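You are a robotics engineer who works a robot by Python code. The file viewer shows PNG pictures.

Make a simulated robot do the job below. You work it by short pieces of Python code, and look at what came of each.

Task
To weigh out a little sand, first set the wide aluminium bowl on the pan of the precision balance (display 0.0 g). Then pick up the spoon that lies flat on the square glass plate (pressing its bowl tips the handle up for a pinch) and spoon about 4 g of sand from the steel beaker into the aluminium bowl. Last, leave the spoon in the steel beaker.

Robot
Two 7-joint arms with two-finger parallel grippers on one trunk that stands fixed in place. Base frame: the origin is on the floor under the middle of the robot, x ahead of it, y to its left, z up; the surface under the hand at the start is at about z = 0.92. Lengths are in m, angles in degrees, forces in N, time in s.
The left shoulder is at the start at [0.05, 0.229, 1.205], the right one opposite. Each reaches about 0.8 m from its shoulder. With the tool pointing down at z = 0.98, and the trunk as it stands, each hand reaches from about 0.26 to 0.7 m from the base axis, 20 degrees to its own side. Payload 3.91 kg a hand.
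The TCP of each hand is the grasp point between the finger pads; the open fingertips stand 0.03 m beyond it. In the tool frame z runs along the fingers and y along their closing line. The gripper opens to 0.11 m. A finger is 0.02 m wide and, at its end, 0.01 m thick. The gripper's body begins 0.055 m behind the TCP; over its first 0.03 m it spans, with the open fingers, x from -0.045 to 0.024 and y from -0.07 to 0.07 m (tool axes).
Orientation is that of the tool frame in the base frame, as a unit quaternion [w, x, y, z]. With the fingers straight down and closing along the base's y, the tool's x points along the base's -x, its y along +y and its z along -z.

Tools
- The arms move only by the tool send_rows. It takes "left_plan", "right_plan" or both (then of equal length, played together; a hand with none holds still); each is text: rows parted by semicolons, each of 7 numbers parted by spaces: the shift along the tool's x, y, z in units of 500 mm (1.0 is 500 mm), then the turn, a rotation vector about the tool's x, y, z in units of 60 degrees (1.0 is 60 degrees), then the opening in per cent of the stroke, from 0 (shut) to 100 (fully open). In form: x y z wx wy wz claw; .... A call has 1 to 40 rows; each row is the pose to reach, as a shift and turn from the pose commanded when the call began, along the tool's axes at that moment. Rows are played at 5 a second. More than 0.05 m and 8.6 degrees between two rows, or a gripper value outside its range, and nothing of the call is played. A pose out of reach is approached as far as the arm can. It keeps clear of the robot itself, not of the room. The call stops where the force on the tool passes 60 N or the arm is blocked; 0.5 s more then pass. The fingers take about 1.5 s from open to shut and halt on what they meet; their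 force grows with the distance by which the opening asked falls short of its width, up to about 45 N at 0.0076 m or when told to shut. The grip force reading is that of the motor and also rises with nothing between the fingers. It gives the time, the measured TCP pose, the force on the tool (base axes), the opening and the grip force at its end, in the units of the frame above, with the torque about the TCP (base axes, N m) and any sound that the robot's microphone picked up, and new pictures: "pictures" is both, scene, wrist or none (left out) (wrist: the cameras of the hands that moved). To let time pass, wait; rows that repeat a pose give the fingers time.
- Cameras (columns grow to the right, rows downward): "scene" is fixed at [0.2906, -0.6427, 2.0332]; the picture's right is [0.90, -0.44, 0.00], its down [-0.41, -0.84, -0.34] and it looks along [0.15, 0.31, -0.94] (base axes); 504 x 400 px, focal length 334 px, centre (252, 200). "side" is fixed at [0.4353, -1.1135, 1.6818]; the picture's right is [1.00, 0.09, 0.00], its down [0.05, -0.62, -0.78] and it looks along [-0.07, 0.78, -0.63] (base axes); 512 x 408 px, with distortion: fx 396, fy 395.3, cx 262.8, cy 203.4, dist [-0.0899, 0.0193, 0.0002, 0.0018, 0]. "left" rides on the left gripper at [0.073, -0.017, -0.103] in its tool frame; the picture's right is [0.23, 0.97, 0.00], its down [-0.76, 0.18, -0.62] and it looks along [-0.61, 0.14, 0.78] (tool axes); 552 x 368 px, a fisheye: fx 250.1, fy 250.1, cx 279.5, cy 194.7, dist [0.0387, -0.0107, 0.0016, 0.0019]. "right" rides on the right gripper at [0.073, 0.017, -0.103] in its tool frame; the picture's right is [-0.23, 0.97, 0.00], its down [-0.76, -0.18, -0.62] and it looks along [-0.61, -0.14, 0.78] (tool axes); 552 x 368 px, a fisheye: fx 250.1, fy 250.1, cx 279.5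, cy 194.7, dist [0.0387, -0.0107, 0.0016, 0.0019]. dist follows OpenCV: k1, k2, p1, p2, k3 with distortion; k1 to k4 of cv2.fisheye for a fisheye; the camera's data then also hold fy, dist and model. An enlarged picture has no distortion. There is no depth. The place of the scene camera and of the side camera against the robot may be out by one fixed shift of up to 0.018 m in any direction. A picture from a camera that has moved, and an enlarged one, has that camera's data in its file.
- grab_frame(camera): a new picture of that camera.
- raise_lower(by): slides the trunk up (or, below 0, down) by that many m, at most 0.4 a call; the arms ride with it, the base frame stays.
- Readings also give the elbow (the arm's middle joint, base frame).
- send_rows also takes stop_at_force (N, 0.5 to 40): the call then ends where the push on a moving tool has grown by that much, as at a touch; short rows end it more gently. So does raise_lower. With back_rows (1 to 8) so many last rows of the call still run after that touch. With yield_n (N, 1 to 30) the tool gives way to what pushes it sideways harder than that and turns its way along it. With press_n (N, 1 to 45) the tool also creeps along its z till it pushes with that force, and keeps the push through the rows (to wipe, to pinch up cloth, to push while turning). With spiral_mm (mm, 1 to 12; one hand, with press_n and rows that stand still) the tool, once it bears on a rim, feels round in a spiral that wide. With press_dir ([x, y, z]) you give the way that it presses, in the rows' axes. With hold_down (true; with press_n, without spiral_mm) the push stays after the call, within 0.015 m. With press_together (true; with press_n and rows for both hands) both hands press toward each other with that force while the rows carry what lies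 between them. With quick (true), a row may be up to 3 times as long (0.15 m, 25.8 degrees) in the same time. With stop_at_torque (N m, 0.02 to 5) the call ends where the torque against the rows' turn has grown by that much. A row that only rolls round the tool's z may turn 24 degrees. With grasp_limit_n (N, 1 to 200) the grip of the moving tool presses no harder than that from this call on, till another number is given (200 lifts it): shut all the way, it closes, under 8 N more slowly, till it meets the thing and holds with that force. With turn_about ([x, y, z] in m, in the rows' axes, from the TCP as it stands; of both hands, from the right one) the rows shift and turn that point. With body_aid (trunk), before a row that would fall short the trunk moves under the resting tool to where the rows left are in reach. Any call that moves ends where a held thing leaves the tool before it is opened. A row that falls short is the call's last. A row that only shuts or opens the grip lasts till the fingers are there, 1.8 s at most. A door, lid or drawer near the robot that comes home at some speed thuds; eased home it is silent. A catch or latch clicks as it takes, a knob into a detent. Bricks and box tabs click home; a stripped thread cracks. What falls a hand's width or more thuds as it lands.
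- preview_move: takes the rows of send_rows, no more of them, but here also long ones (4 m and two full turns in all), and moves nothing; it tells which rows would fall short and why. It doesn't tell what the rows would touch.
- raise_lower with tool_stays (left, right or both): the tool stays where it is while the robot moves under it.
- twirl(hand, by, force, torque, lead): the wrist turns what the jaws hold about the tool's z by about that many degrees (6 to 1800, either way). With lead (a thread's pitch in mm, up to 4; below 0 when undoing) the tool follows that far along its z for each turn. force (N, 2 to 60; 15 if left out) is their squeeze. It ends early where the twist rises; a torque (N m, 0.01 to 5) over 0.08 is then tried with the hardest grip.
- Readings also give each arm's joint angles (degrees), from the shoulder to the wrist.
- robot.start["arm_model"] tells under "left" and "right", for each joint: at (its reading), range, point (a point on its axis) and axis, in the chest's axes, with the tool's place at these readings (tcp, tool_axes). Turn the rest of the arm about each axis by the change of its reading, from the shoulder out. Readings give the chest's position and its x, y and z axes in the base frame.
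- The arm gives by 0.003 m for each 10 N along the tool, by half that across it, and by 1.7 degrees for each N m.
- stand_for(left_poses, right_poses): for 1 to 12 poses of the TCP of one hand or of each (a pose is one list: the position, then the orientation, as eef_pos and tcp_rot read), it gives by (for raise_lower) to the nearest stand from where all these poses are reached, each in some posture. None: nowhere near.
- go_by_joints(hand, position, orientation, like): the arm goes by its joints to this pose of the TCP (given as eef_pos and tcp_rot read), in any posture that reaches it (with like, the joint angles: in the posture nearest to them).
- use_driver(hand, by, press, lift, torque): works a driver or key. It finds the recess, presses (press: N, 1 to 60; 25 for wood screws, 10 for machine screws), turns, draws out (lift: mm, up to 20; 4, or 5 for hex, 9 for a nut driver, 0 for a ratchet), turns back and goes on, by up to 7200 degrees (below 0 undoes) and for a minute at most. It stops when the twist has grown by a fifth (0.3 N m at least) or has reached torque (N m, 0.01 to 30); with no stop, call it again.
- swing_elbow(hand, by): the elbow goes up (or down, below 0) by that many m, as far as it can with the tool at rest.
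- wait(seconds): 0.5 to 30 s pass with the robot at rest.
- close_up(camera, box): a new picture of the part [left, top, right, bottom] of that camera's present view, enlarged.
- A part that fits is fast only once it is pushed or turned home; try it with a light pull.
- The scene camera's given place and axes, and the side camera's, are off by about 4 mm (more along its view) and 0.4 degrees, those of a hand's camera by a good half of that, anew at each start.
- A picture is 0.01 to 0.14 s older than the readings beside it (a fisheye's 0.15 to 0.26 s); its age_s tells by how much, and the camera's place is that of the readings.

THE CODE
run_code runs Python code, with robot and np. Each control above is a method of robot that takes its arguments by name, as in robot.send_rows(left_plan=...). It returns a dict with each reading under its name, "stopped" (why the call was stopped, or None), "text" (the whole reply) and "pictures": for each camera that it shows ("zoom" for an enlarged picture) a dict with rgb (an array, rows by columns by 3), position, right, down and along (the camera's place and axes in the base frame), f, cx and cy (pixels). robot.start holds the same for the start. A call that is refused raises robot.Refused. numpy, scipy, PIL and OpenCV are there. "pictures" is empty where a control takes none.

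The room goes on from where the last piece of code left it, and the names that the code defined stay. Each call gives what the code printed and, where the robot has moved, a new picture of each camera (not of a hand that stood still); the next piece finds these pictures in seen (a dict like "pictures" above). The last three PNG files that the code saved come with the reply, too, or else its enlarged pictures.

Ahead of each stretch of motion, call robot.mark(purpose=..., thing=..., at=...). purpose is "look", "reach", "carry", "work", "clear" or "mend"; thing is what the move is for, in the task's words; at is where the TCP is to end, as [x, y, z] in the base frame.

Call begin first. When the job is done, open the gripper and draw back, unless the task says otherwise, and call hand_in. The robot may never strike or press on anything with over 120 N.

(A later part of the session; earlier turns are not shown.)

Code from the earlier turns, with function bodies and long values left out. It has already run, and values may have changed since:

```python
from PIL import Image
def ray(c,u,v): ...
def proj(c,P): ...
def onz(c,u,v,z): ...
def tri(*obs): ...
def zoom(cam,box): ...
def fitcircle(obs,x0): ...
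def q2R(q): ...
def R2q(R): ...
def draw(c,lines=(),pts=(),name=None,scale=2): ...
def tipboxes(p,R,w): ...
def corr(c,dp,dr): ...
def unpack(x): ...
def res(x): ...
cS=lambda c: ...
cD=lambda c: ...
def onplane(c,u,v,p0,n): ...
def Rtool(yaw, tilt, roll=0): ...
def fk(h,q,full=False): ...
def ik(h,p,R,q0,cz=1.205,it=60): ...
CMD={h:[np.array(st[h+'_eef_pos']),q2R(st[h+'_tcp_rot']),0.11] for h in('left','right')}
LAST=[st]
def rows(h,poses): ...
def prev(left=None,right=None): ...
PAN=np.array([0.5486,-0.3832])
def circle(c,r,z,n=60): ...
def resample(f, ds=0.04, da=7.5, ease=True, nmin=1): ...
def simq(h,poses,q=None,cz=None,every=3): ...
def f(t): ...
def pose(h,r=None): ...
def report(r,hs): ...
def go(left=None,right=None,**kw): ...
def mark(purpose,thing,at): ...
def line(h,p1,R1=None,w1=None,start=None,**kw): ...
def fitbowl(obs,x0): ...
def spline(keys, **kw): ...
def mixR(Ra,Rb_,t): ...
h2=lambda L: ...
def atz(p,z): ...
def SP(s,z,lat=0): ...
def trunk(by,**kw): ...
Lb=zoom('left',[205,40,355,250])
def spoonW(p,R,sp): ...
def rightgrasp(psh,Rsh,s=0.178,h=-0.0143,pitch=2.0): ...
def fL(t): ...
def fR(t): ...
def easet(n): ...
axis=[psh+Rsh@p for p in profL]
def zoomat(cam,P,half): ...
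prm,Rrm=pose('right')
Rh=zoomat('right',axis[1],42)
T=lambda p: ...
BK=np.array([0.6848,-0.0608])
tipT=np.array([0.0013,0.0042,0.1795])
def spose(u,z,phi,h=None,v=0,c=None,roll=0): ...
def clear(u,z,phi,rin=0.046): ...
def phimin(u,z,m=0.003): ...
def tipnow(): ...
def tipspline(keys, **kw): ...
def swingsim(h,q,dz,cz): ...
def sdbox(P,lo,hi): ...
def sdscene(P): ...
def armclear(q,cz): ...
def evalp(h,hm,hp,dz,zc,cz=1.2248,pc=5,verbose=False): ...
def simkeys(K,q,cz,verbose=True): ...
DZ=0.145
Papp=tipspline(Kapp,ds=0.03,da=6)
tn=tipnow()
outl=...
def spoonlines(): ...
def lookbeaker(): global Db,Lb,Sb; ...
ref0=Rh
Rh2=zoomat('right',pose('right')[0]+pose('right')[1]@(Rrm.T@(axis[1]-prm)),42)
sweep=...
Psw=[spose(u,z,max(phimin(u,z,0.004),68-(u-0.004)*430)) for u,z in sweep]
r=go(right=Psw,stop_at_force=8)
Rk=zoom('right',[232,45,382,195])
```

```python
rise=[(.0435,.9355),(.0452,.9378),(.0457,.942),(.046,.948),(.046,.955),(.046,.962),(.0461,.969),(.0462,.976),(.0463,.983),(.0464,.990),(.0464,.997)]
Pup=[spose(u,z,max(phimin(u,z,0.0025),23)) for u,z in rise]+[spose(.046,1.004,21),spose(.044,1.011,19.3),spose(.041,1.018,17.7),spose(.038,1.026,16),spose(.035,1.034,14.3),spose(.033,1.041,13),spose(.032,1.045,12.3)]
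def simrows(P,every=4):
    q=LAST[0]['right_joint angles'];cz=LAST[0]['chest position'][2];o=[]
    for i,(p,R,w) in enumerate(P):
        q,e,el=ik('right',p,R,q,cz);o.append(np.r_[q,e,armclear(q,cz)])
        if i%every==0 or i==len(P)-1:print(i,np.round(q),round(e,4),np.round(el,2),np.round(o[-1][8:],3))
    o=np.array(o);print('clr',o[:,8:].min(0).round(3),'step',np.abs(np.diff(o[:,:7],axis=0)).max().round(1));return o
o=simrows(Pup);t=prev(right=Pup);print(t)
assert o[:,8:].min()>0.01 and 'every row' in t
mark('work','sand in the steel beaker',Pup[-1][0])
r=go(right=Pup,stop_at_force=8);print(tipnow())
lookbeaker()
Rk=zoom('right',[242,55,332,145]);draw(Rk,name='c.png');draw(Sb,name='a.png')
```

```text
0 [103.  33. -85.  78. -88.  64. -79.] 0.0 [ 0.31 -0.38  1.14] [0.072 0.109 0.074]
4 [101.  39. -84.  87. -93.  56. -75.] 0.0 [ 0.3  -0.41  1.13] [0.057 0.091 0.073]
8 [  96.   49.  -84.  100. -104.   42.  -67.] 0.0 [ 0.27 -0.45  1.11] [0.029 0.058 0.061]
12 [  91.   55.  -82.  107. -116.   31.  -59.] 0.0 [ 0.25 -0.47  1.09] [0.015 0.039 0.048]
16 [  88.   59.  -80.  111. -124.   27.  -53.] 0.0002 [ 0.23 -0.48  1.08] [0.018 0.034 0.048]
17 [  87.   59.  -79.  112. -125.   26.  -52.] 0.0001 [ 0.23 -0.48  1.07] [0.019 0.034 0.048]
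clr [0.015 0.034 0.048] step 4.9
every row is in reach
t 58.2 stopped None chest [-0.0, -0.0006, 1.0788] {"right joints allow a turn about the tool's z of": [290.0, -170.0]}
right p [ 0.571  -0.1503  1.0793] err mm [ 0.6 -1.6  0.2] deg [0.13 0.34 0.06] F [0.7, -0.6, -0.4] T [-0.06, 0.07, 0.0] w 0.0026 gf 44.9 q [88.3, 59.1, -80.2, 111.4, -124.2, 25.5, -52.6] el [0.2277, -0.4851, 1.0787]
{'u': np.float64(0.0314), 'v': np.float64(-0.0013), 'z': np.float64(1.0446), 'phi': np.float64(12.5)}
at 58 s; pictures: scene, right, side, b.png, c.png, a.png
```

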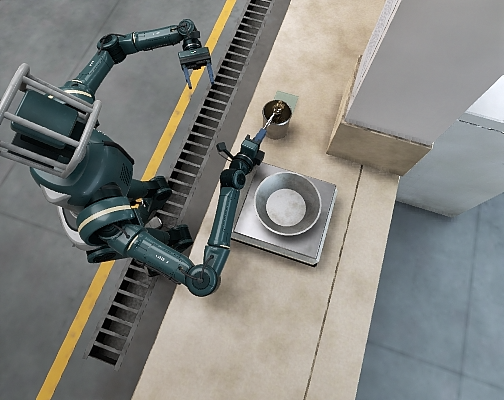

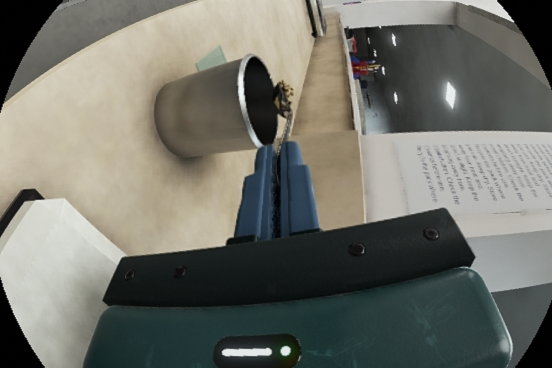

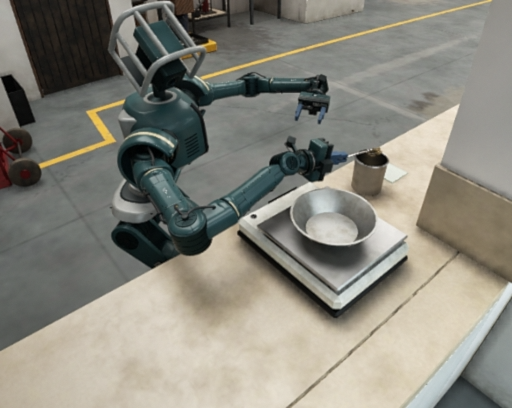

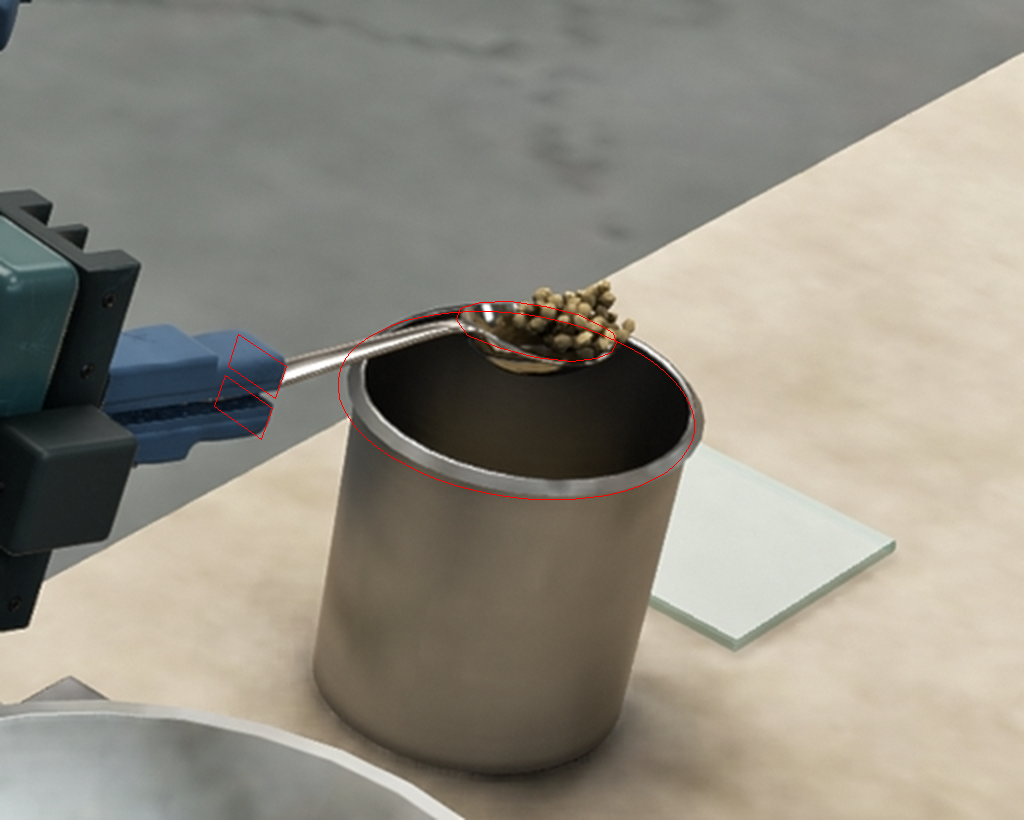

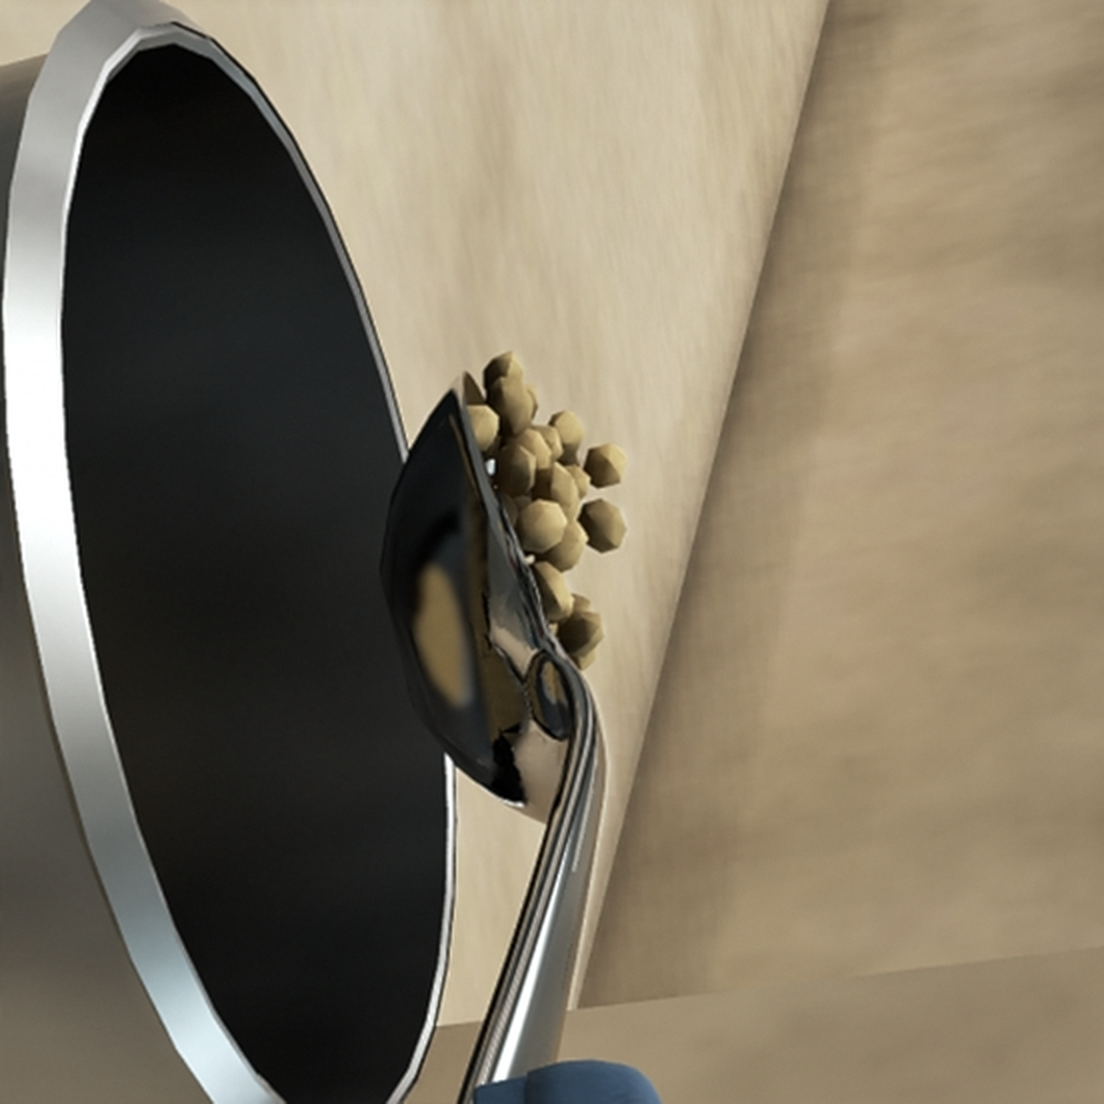

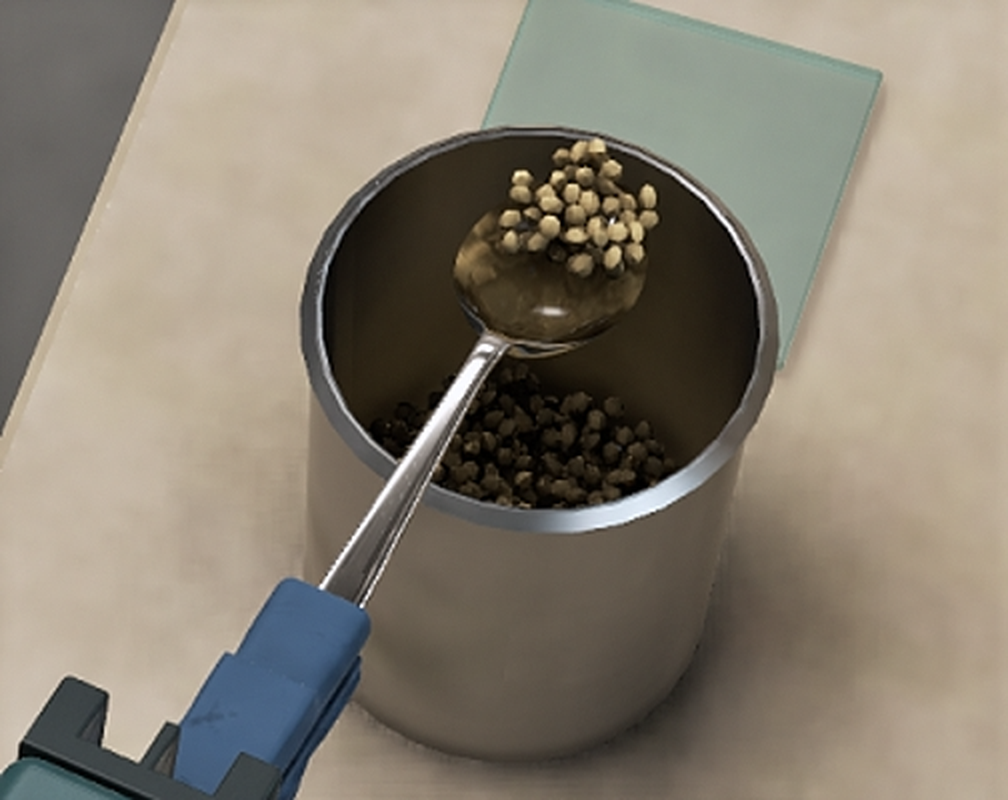

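```python
BK0=BK.copy();BK=BK+0.003*np.array([np.cos(np.radians(33)),np.sin(np.radians(33))])
from scipy.interpolate import BSpline
def bpath(ctrl,n,deg=3,ramp=4):
    # ctrl rows: tip x,y,z, heading, phi ; smooth B-spline with even speed and soft ends
    C=np.array(ctrl,float);m=len(C);deg=min(deg,m-1)
    sp=BSpline(np.r_[np.zeros(deg),np.linspace(0,1,m-deg+1),np.ones(deg)],C,deg)
    T=np.linspace(0,1,400);X=sp(T);d=np.diff(X,axis=0)*[1,1,1,.003,.003];c=np.r_[0,np.cumsum(np.linalg.norm(d,axis=1))]
    v=np.minimum(1,np.minimum(np.arange(n)+.6,n-np.arange(n)-.4)/ramp)
    out=[]
    for x in sp(np.interp(np.cumsum(v)/v.sum()*c[-1],c,T)):
        R=Rtool(x[3],90-x[4],90);out.append((x[:3]-R@tipT,R,0.0))
    return out
def cur5():
    p,R,_=CMD['right'];return np.r_[p+R@tipT,np.degrees(np.arctan2(R[1,2],R[0,2])),-np.degrees(np.arcsin(R[2,2]))]
def k5(c,u,z,h,phi): return np.r_[c+u*np.array([np.cos(np.radians(h)),np.sin(np.radians(h))]),z,h,phi]
for zc,pc,hm in[(1.17,3,46),(1.19,1,46),(1.19,1,50),(1.2,0,48)]:
    ctrl=[cur5(),k5(BK,.024,1.10,39,8),k5(BK,.02,zc-.02,(38+hm)/2,pc+1),k5(BK*.8+PAN*.2,.02,zc,hm,pc),k5(BK*.45+PAN*.55,.015,zc,hm-3,pc),k5(BK*.05+PAN*.95,.008,zc-.03,32,pc+1),k5(PAN,.005,1.11,30,7),k5(PAN,.005,1.066,30,13)]
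    Pc=bpath(ctrl,34);print(zc,pc,hm);o=simrows(Pc,every=5);print(o[:,:7].min(0).round(),prev(right=Pc))
```

```text
1.17 3 46
0 [  88.   59.  -80.  112. -125.   26.  -52.] 0.0 [ 0.23 -0.48  1.08] [0.021 0.034 0.049]
5 [  95.   61.  -82.  109. -110.   20.  -64.] 0.0 [ 0.21 -0.49  1.09] [0.042 0.048 0.063]
10 [  92.   70.  -73.  105.  -62.   22. -111.] 0.0 [ 0.17 -0.51  1.09] [0.051 0.062 0.079]
15 [  85.   82.  -64.  105.  -42.   30. -130.] 0.0 [ 0.11 -0.53  1.08] [0.055 0.068 0.1  ]
20 [  82.   95.  -64.  107.  -28.   34. -142.] 0.0 [ 0.04 -0.54  1.09] [0.05  0.09  0.108]
25 [  84.  107.  -69.  108.  -20.   37. -151.] 0.0 [-0.02 -0.53  1.09] [0.073 0.133 0.114]
30 [  82.  114.  -72.  108.  -22.   39. -152.] 0.0001 [-0.06 -0.52  1.1 ] [0.077 0.151 0.128]
33 [  79.  114.  -71.  108.  -24.   40. -151.] 0.0 [-0.05 -0.52  1.1 ] [0.074 0.146 0.131]
clr [0.021 0.034 0.049] step 12.7
[  79.   59.  -83.  105. -125.   17. -153.] every row is in reach
1.19 1 46
0 [  88.   59.  -80.  112. -125.   26.  -52.] 0.0 [ 0.23 -0.48  1.08] [0.021 0.034 0.049]
5 [  94.   61.  -81.  110. -111.   20.  -63.] 0.0 [ 0.22 -0.49  1.09] [0.043 0.05  0.064]
10 [  93.   69.  -74.  105.  -65.   21. -108.] 0.0 [ 0.18 -0.51  1.09] [0.062 0.07  0.083]
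15 [  84.   81.  -62.  105.  -42.   29. -129.] 0.0 [ 0.12 -0.53  1.08] [0.067 0.076 0.1  ]
20 [  81.   95.  -62.  106.  -27.   33. -143.] 0.0 [ 0.04 -0.54  1.09] [0.061 0.098 0.109]
25 [  83.  108.  -68.  107.  -18.   37. -152.] 0.0 [-0.03 -0.53  1.1 ] [0.083 0.141 0.117]
30 [  80.  114.  -71.  108.  -20.   39. -154.] 0.0001 [-0.06 -0.52  1.1 ] [0.078 0.151 0.132]
33 [  78.  114.  -70.  108.  -22.   39. -152.] 0.0 [-0.05 -0.52  1.11] [0.074 0.146 0.136]
clr [0.021 0.034 0.049] step 12.2
[  78.   59.  -83.  105. -125.   16. -154.] every row is in reach
1.19 1 50
0 [  88.   59.  -80.  112. -125.   26.  -52.] 0.0 [ 0.23 -0.48  1.08] [0.021 0.034 0.049]
5 [  95.   61.  -82.  109. -107.   19.  -67.] 0.0001 [ 0.21 -0.49  1.1 ] [0.041 0.048 0.063]
10 [  88.   67.  -67.  101.  -54.   26. -120.] 0.0 [ 0.19 -0.51  1.08] [0.062 0.07  0.076]
15 [  79.   78.  -57.   99.  -37.   36. -137.] 0.0 [ 0.13 -0.53  1.07] [0.067 0.075 0.094]
20 [  75.   93.  -56.  102.  -23.   38. -147.] 0.0 [ 0.05 -0.54  1.09] [0.06  0.096 0.109]
25 [  76.  108.  -63.  106.  -13.   37. -157.] 0.0 [-0.02 -0.53  1.11] [0.083 0.14  0.127]
30 [  73.  115.  -67.  108.  -15.   38. -158.] 0.0001 [-0.06 -0.52  1.12] [0.078 0.151 0.146]
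33 [  71.  115.  -66.  108.  -17.   38. -157.] 0.0 [-0.06 -0.52  1.12] [0.074 0.146 0.15 ]
clr [0.021 0.034 0.049] step 14.1
[  71.   59.  -83.   99. -125.   16. -159.] every row is in reach
1.2 0 48
0 [  88.   59.  -80.  112. -125.   26.  -52.] 0.0 [ 0.23 -0.48  1.08] [0.021 0.034 0.049]
5 [  95.   61.  -81.  109. -110.   19.  -64.] 0.0 [ 0.22 -0.49  1.1 ] [0.043 0.05  0.064]
10 [  91.   67.  -70.  103.  -60.   22. -113.] 0.0 [ 0.19 -0.51  1.09] [0.067 0.074 0.081]
15 [  81.   79.  -58.  102.  -39.   32. -133.] 0.0 [ 0.13 -0.53  1.08] [0.073 0.08  0.097]
20 [  77.   94.  -57.  104.  -23.   35. -146.] 0.0 [ 0.05 -0.54  1.09] [0.066 0.101 0.11 ]
25 [  78.  108.  -65.  107.  -14.   37. -155.] 0.0 [-0.03 -0.53  1.1 ] [0.088 0.144 0.125]
30 [  75.  115.  -68.  108.  -16.   38. -157.] 0.0001 [-0.06 -0.52  1.11] [0.078 0.151 0.142]
33 [  73.  115.  -67.  108.  -18.   39. -155.] 0.0 [-0.06 -0.52  1.12] [0.074 0.146 0.146]
clr [0.021 0.034 0.049] step 13.0
[  73.   59.  -83.  102. -125.   16. -157.] every row is in reach
at 58 s; pictures: scene, side
```

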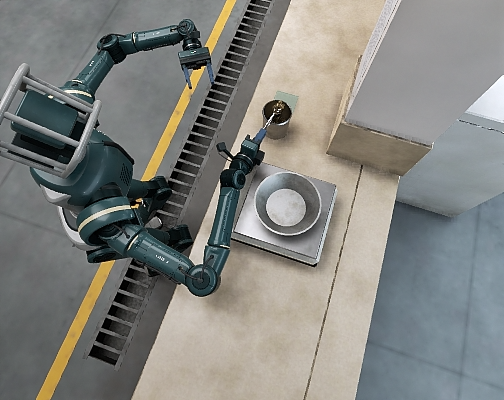

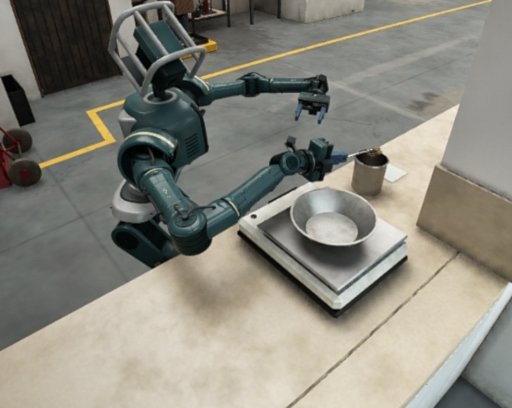

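```python
zc,pc,hm=1.18,2,45
ctrlC=[cur5(),k5(BK,.024,1.10,39,8),k5(BK,.02,zc-.02,(38+hm)/2,pc+1),k5(BK*.8+PAN*.2,.02,zc,hm,pc),k5(BK*.45+PAN*.55,.015,zc,hm-3,pc),k5(BK*.05+PAN*.95,.008,zc-.03,32,pc+1),k5(PAN,.002,1.11,30,7),k5(PAN,.002,1.066,30,13)]
Pc=bpath(ctrlC,38)
mark('carry','spoon with sand',Pc[-1][0])
r=go(right=Pc)
def lookbowl():
    p,R=pose('right');t=p+R@(tipT-[0,0,.02])
    Ld=zoom('left',[245,30,305,85]);Sd=zoomat('scene',t,40);Dd=zoomat('side',t,48);Rd=zoom('right',[242,55,332,145])
    im=Image.new('RGB',(1104,552));im.paste(Image.fromarray(Ld['rgb']),(0,0));im.paste(Image.fromarray(Rd['rgb']),(552,0));im.save('c.png')
    draw(Sd,name='a.png');draw(Dd,name='b.png')
lookbowl()
```

```text
t 66.3 stopped None chest [-0.0, -0.0005, 1.0787] {"right joints allow a turn about the tool's z of": [360.0, -30.0]}
right p [ 0.3975 -0.4748  1.1011] err mm [-1.2 -3.6 -1.2] deg [-0.    0.37  0.02] F [-0.5, -0.2, -1.2] T [-0.02, 0.05, 0.0] w 0.0026 gf 45.2 q [79.2, 114.2, -71.3, 107.7, -22.8, 40.6, -152.0] el [-0.0557, -0.5185, 1.105]
at 66 s; pictures: scene, right, side, c.png, a.png, b.png
```

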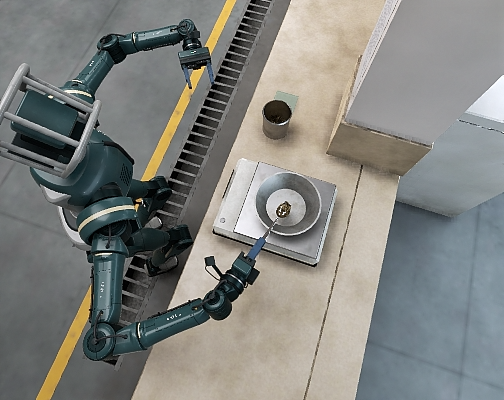

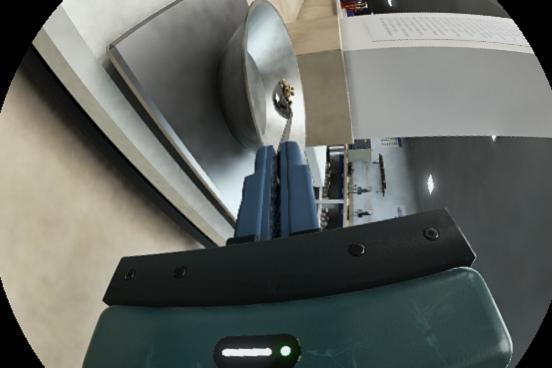

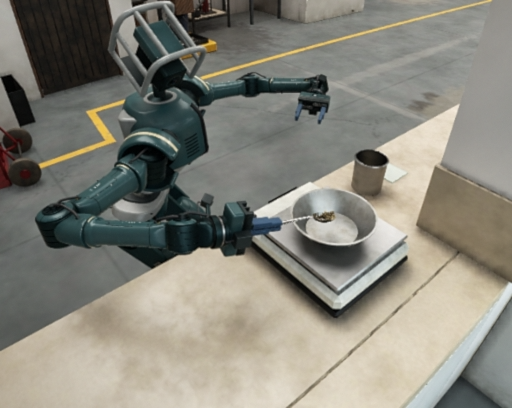

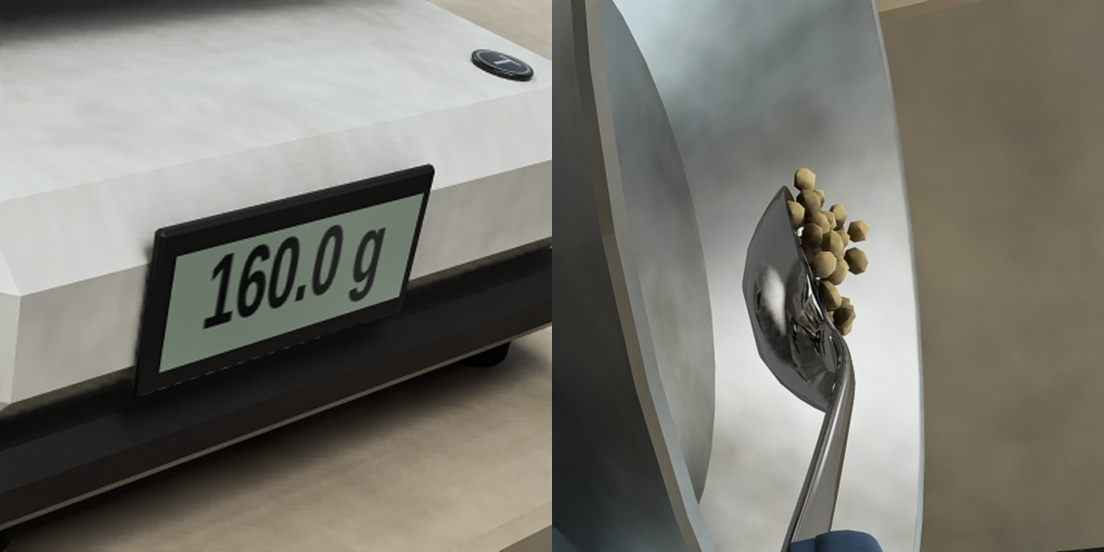

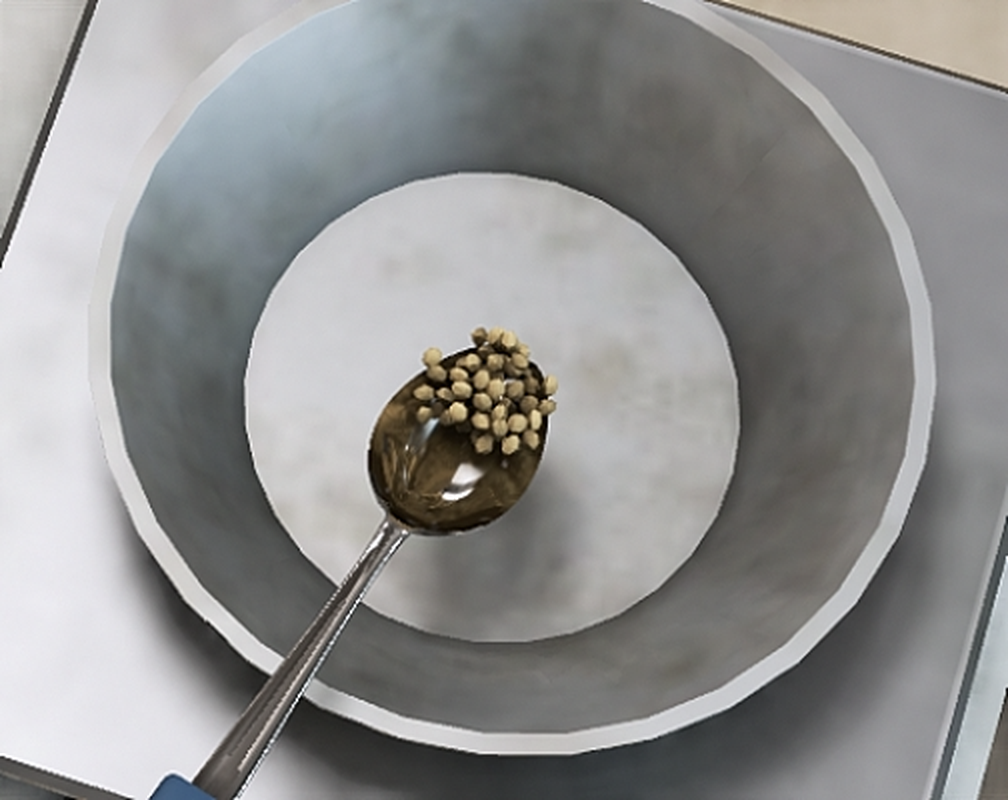

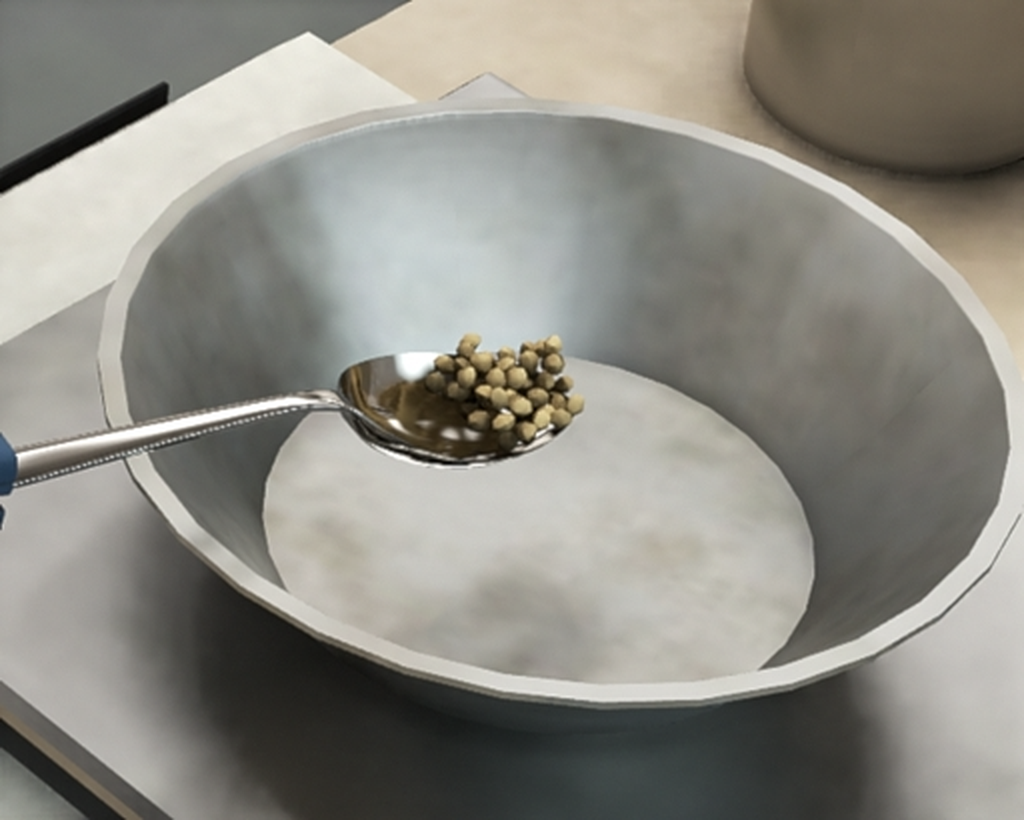

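```python
def tiltto(phi,z,step=1.7,hold=3):
    a=cur5();b=k5(PAN,.002,z,30,phi);n=max(2,int(np.ceil(abs(phi-a[4])/step)))
    P=bpath([a,b],n,ramp=2);P+=[P[-1]]*hold
    mark('work','sand into the aluminium bowl',P[-1][0])
    return go(right=P)
r=tiltto(30,1.043)
lookbowl()
```

```text
t 69.1 stopped None chest [-0.0001, -0.0005, 1.0787] {'left_mean force': [-0.61, -0.22, -0.01], 'right_mean force': [0.08, -0.27, -0.5], "right joints allow a turn about the tool's z of": [360.0, -50.0]}
right p [ 0.4138 -0.464   1.1283] err mm [-0.7 -1.9 -0.8] deg [0.13 0.22 0.01] F [0.1, 0.0, -1.2] T [-0.02, 0.03, -0.03] w 0.003 gf 45.2 q [60.3, 107.9, -42.0, 102.5, -45.1, 55.0, -125.2] el [-0.0149, -0.526, 1.1332]
at 69 s; pictures: scene, right, side, c.png, a.png, b.png
```

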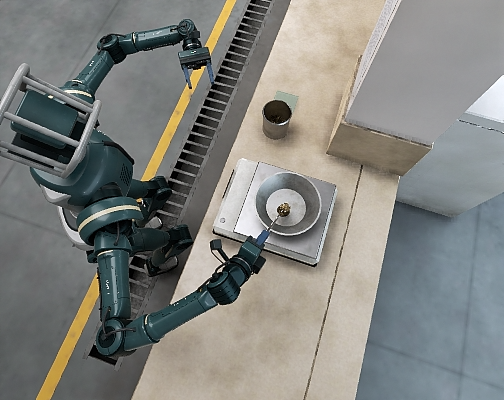

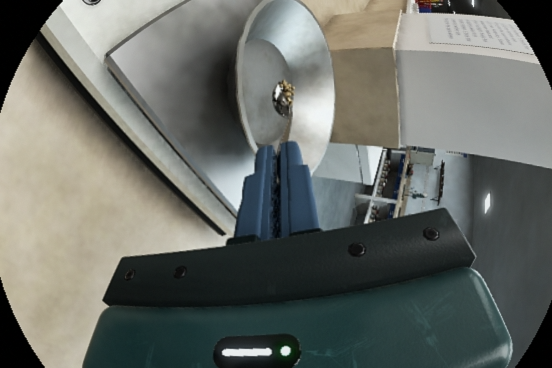

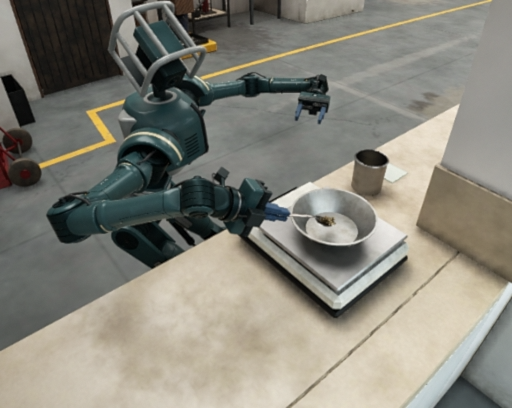

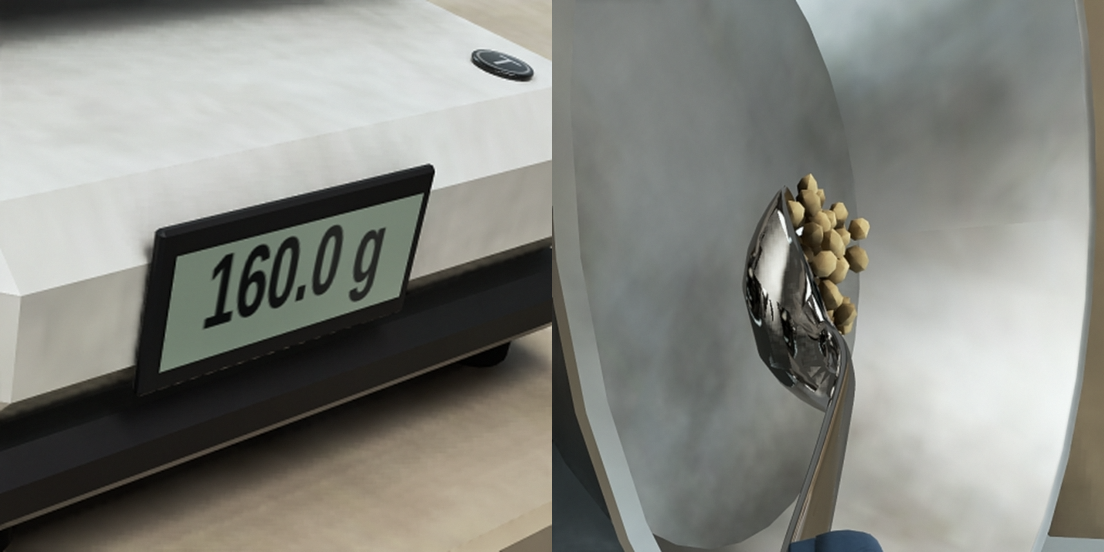

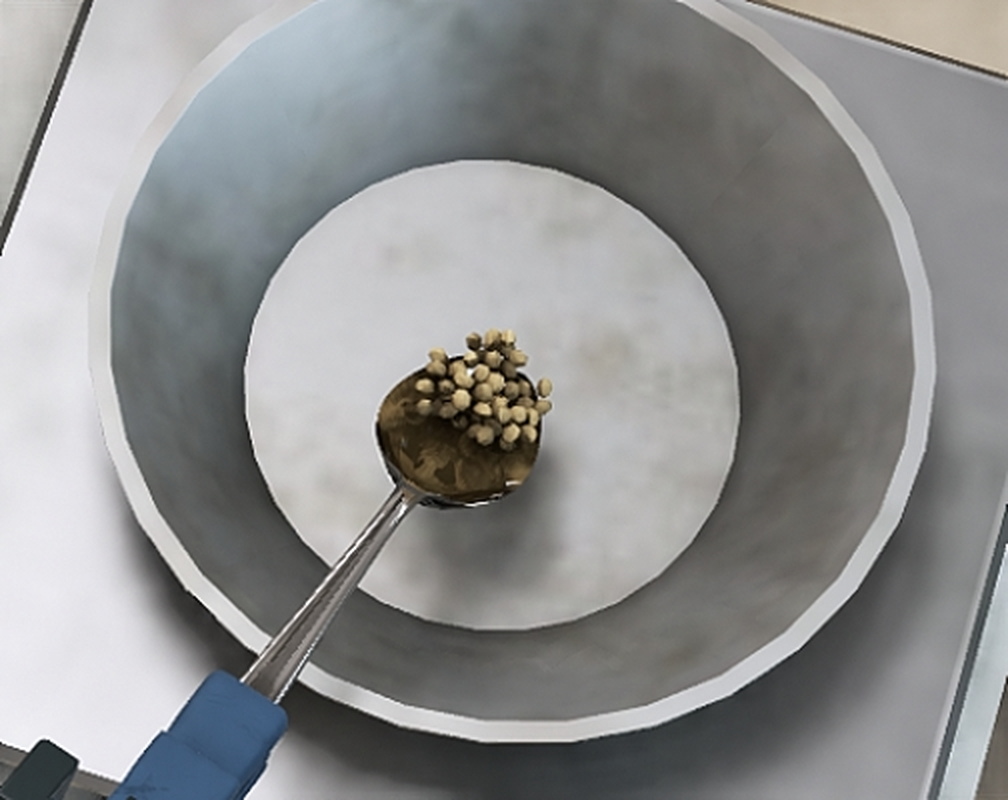

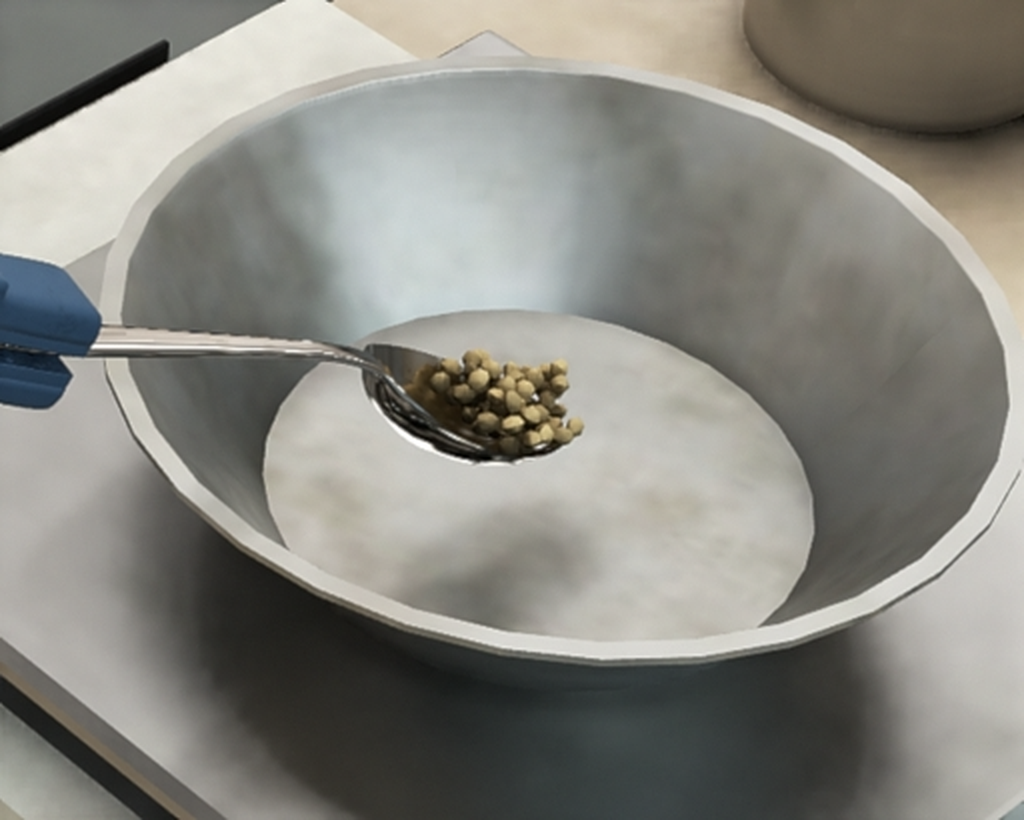

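```python
r=tiltto(39,1.038,step=1.3)
lookbowl()
```

```text
t 71.2 stopped None chest [-0.0001, -0.0005, 1.0787] {'left_mean force': [0.07, -0.05, 0.02], 'right_mean force': [0.08, -0.22, -0.23], "right joints allow a turn about the tool's z of": [340.0, -60.0]}
right p [ 0.4287 -0.4556  1.1462] err mm [ 0.8 -1.2 -1.5] deg [0.36 0.1  0.05] F [-0.2, -0.4, -1.5] T [-0.01, 0.06, 0.01] w 0.003 gf 45.1 q [50.3, 95.1, -18.2, 97.1, -62.7, 73.9, -110.7] el [0.0463, -0.5399, 1.1066]
at 71 s; pictures: scene, right, side, c.png, a.png, b.png
```

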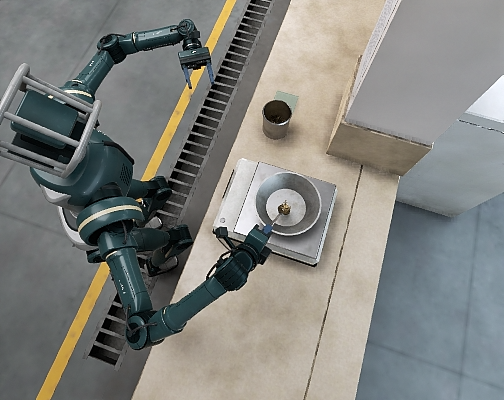

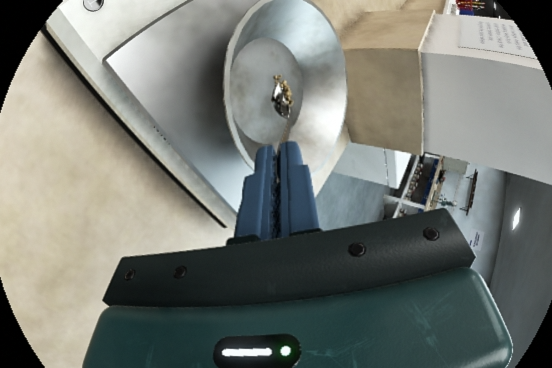

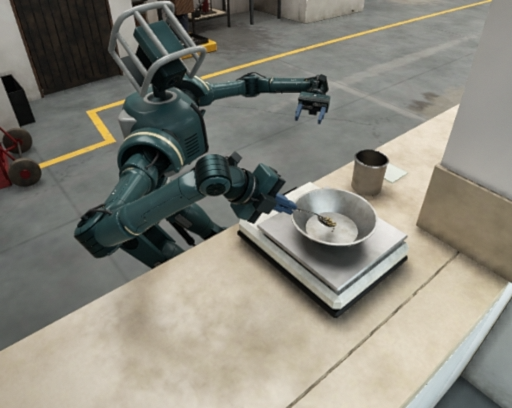

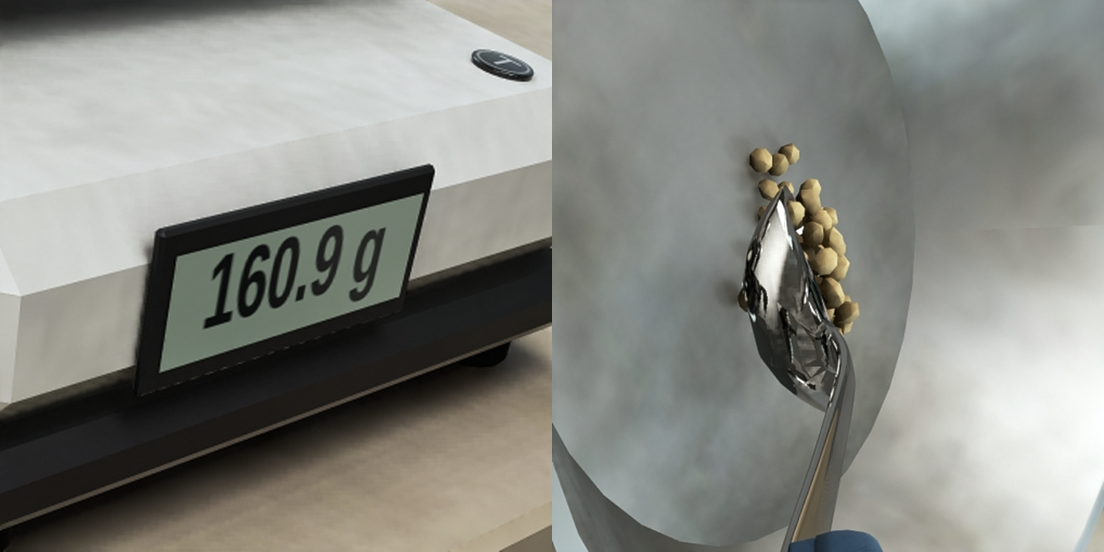

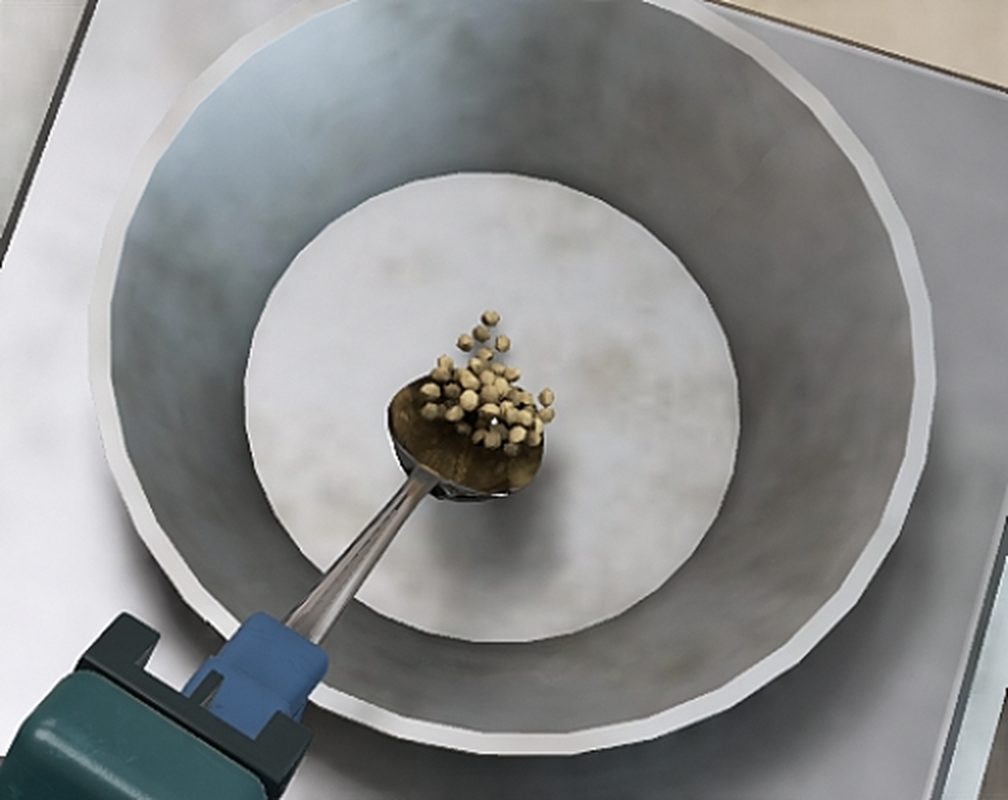

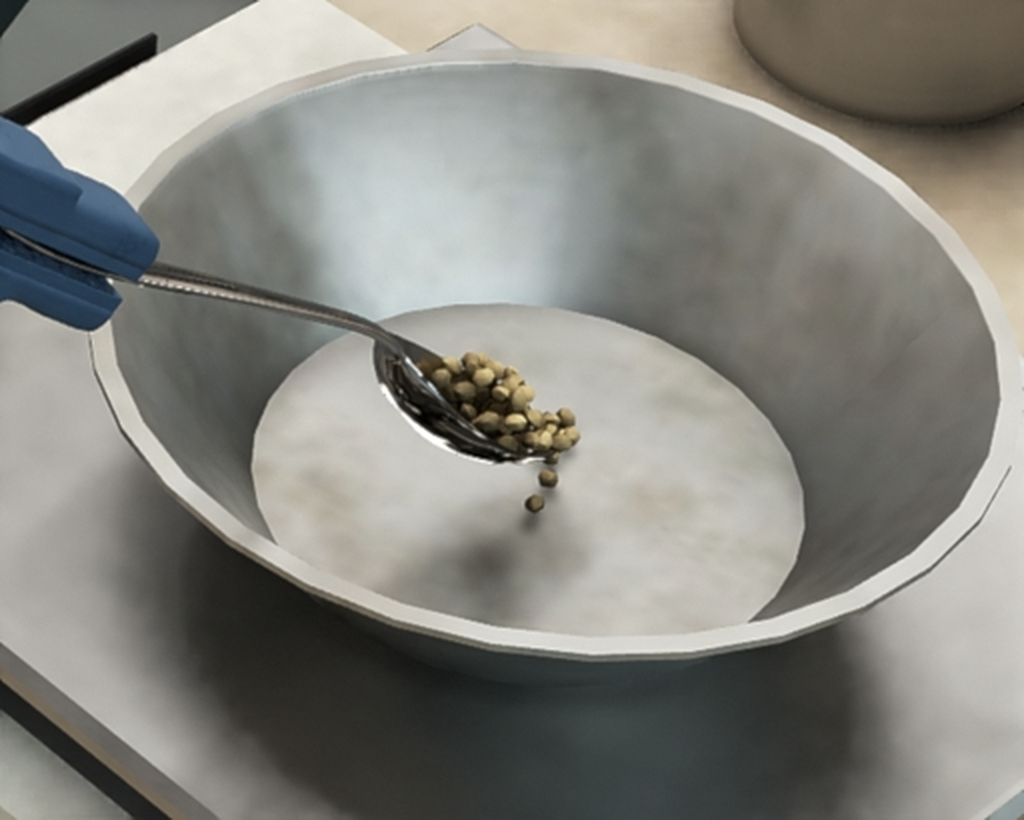

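```python
r=tiltto(43,1.037,step=0.9)
lookbowl()
```

```text
t 73.0 stopped None chest [-0.0001, -0.0005, 1.0787] {'left_mean force': [-0.23, -0.02, -0.23], 'right_mean force': [-0.01, 0.22, -0.48], "right joints allow a turn about the tool's z of": [270.0, -70.0]}
right p [ 0.4338 -0.4513  1.1562] err mm [-1.  -0.9 -0.1] deg [ 0.06  0.16 -0.01] F [0.7, -0.7, -1.6] T [-0.05, 0.05, 0.0] w 0.003 gf 45.0 q [59.5, 80.4, -13.0, 94.1, -77.5, 91.9, -104.0] el [0.1082, -0.5339, 1.0672]
at 73 s; pictures: scene, right, side, c.png, a.png, b.png
```

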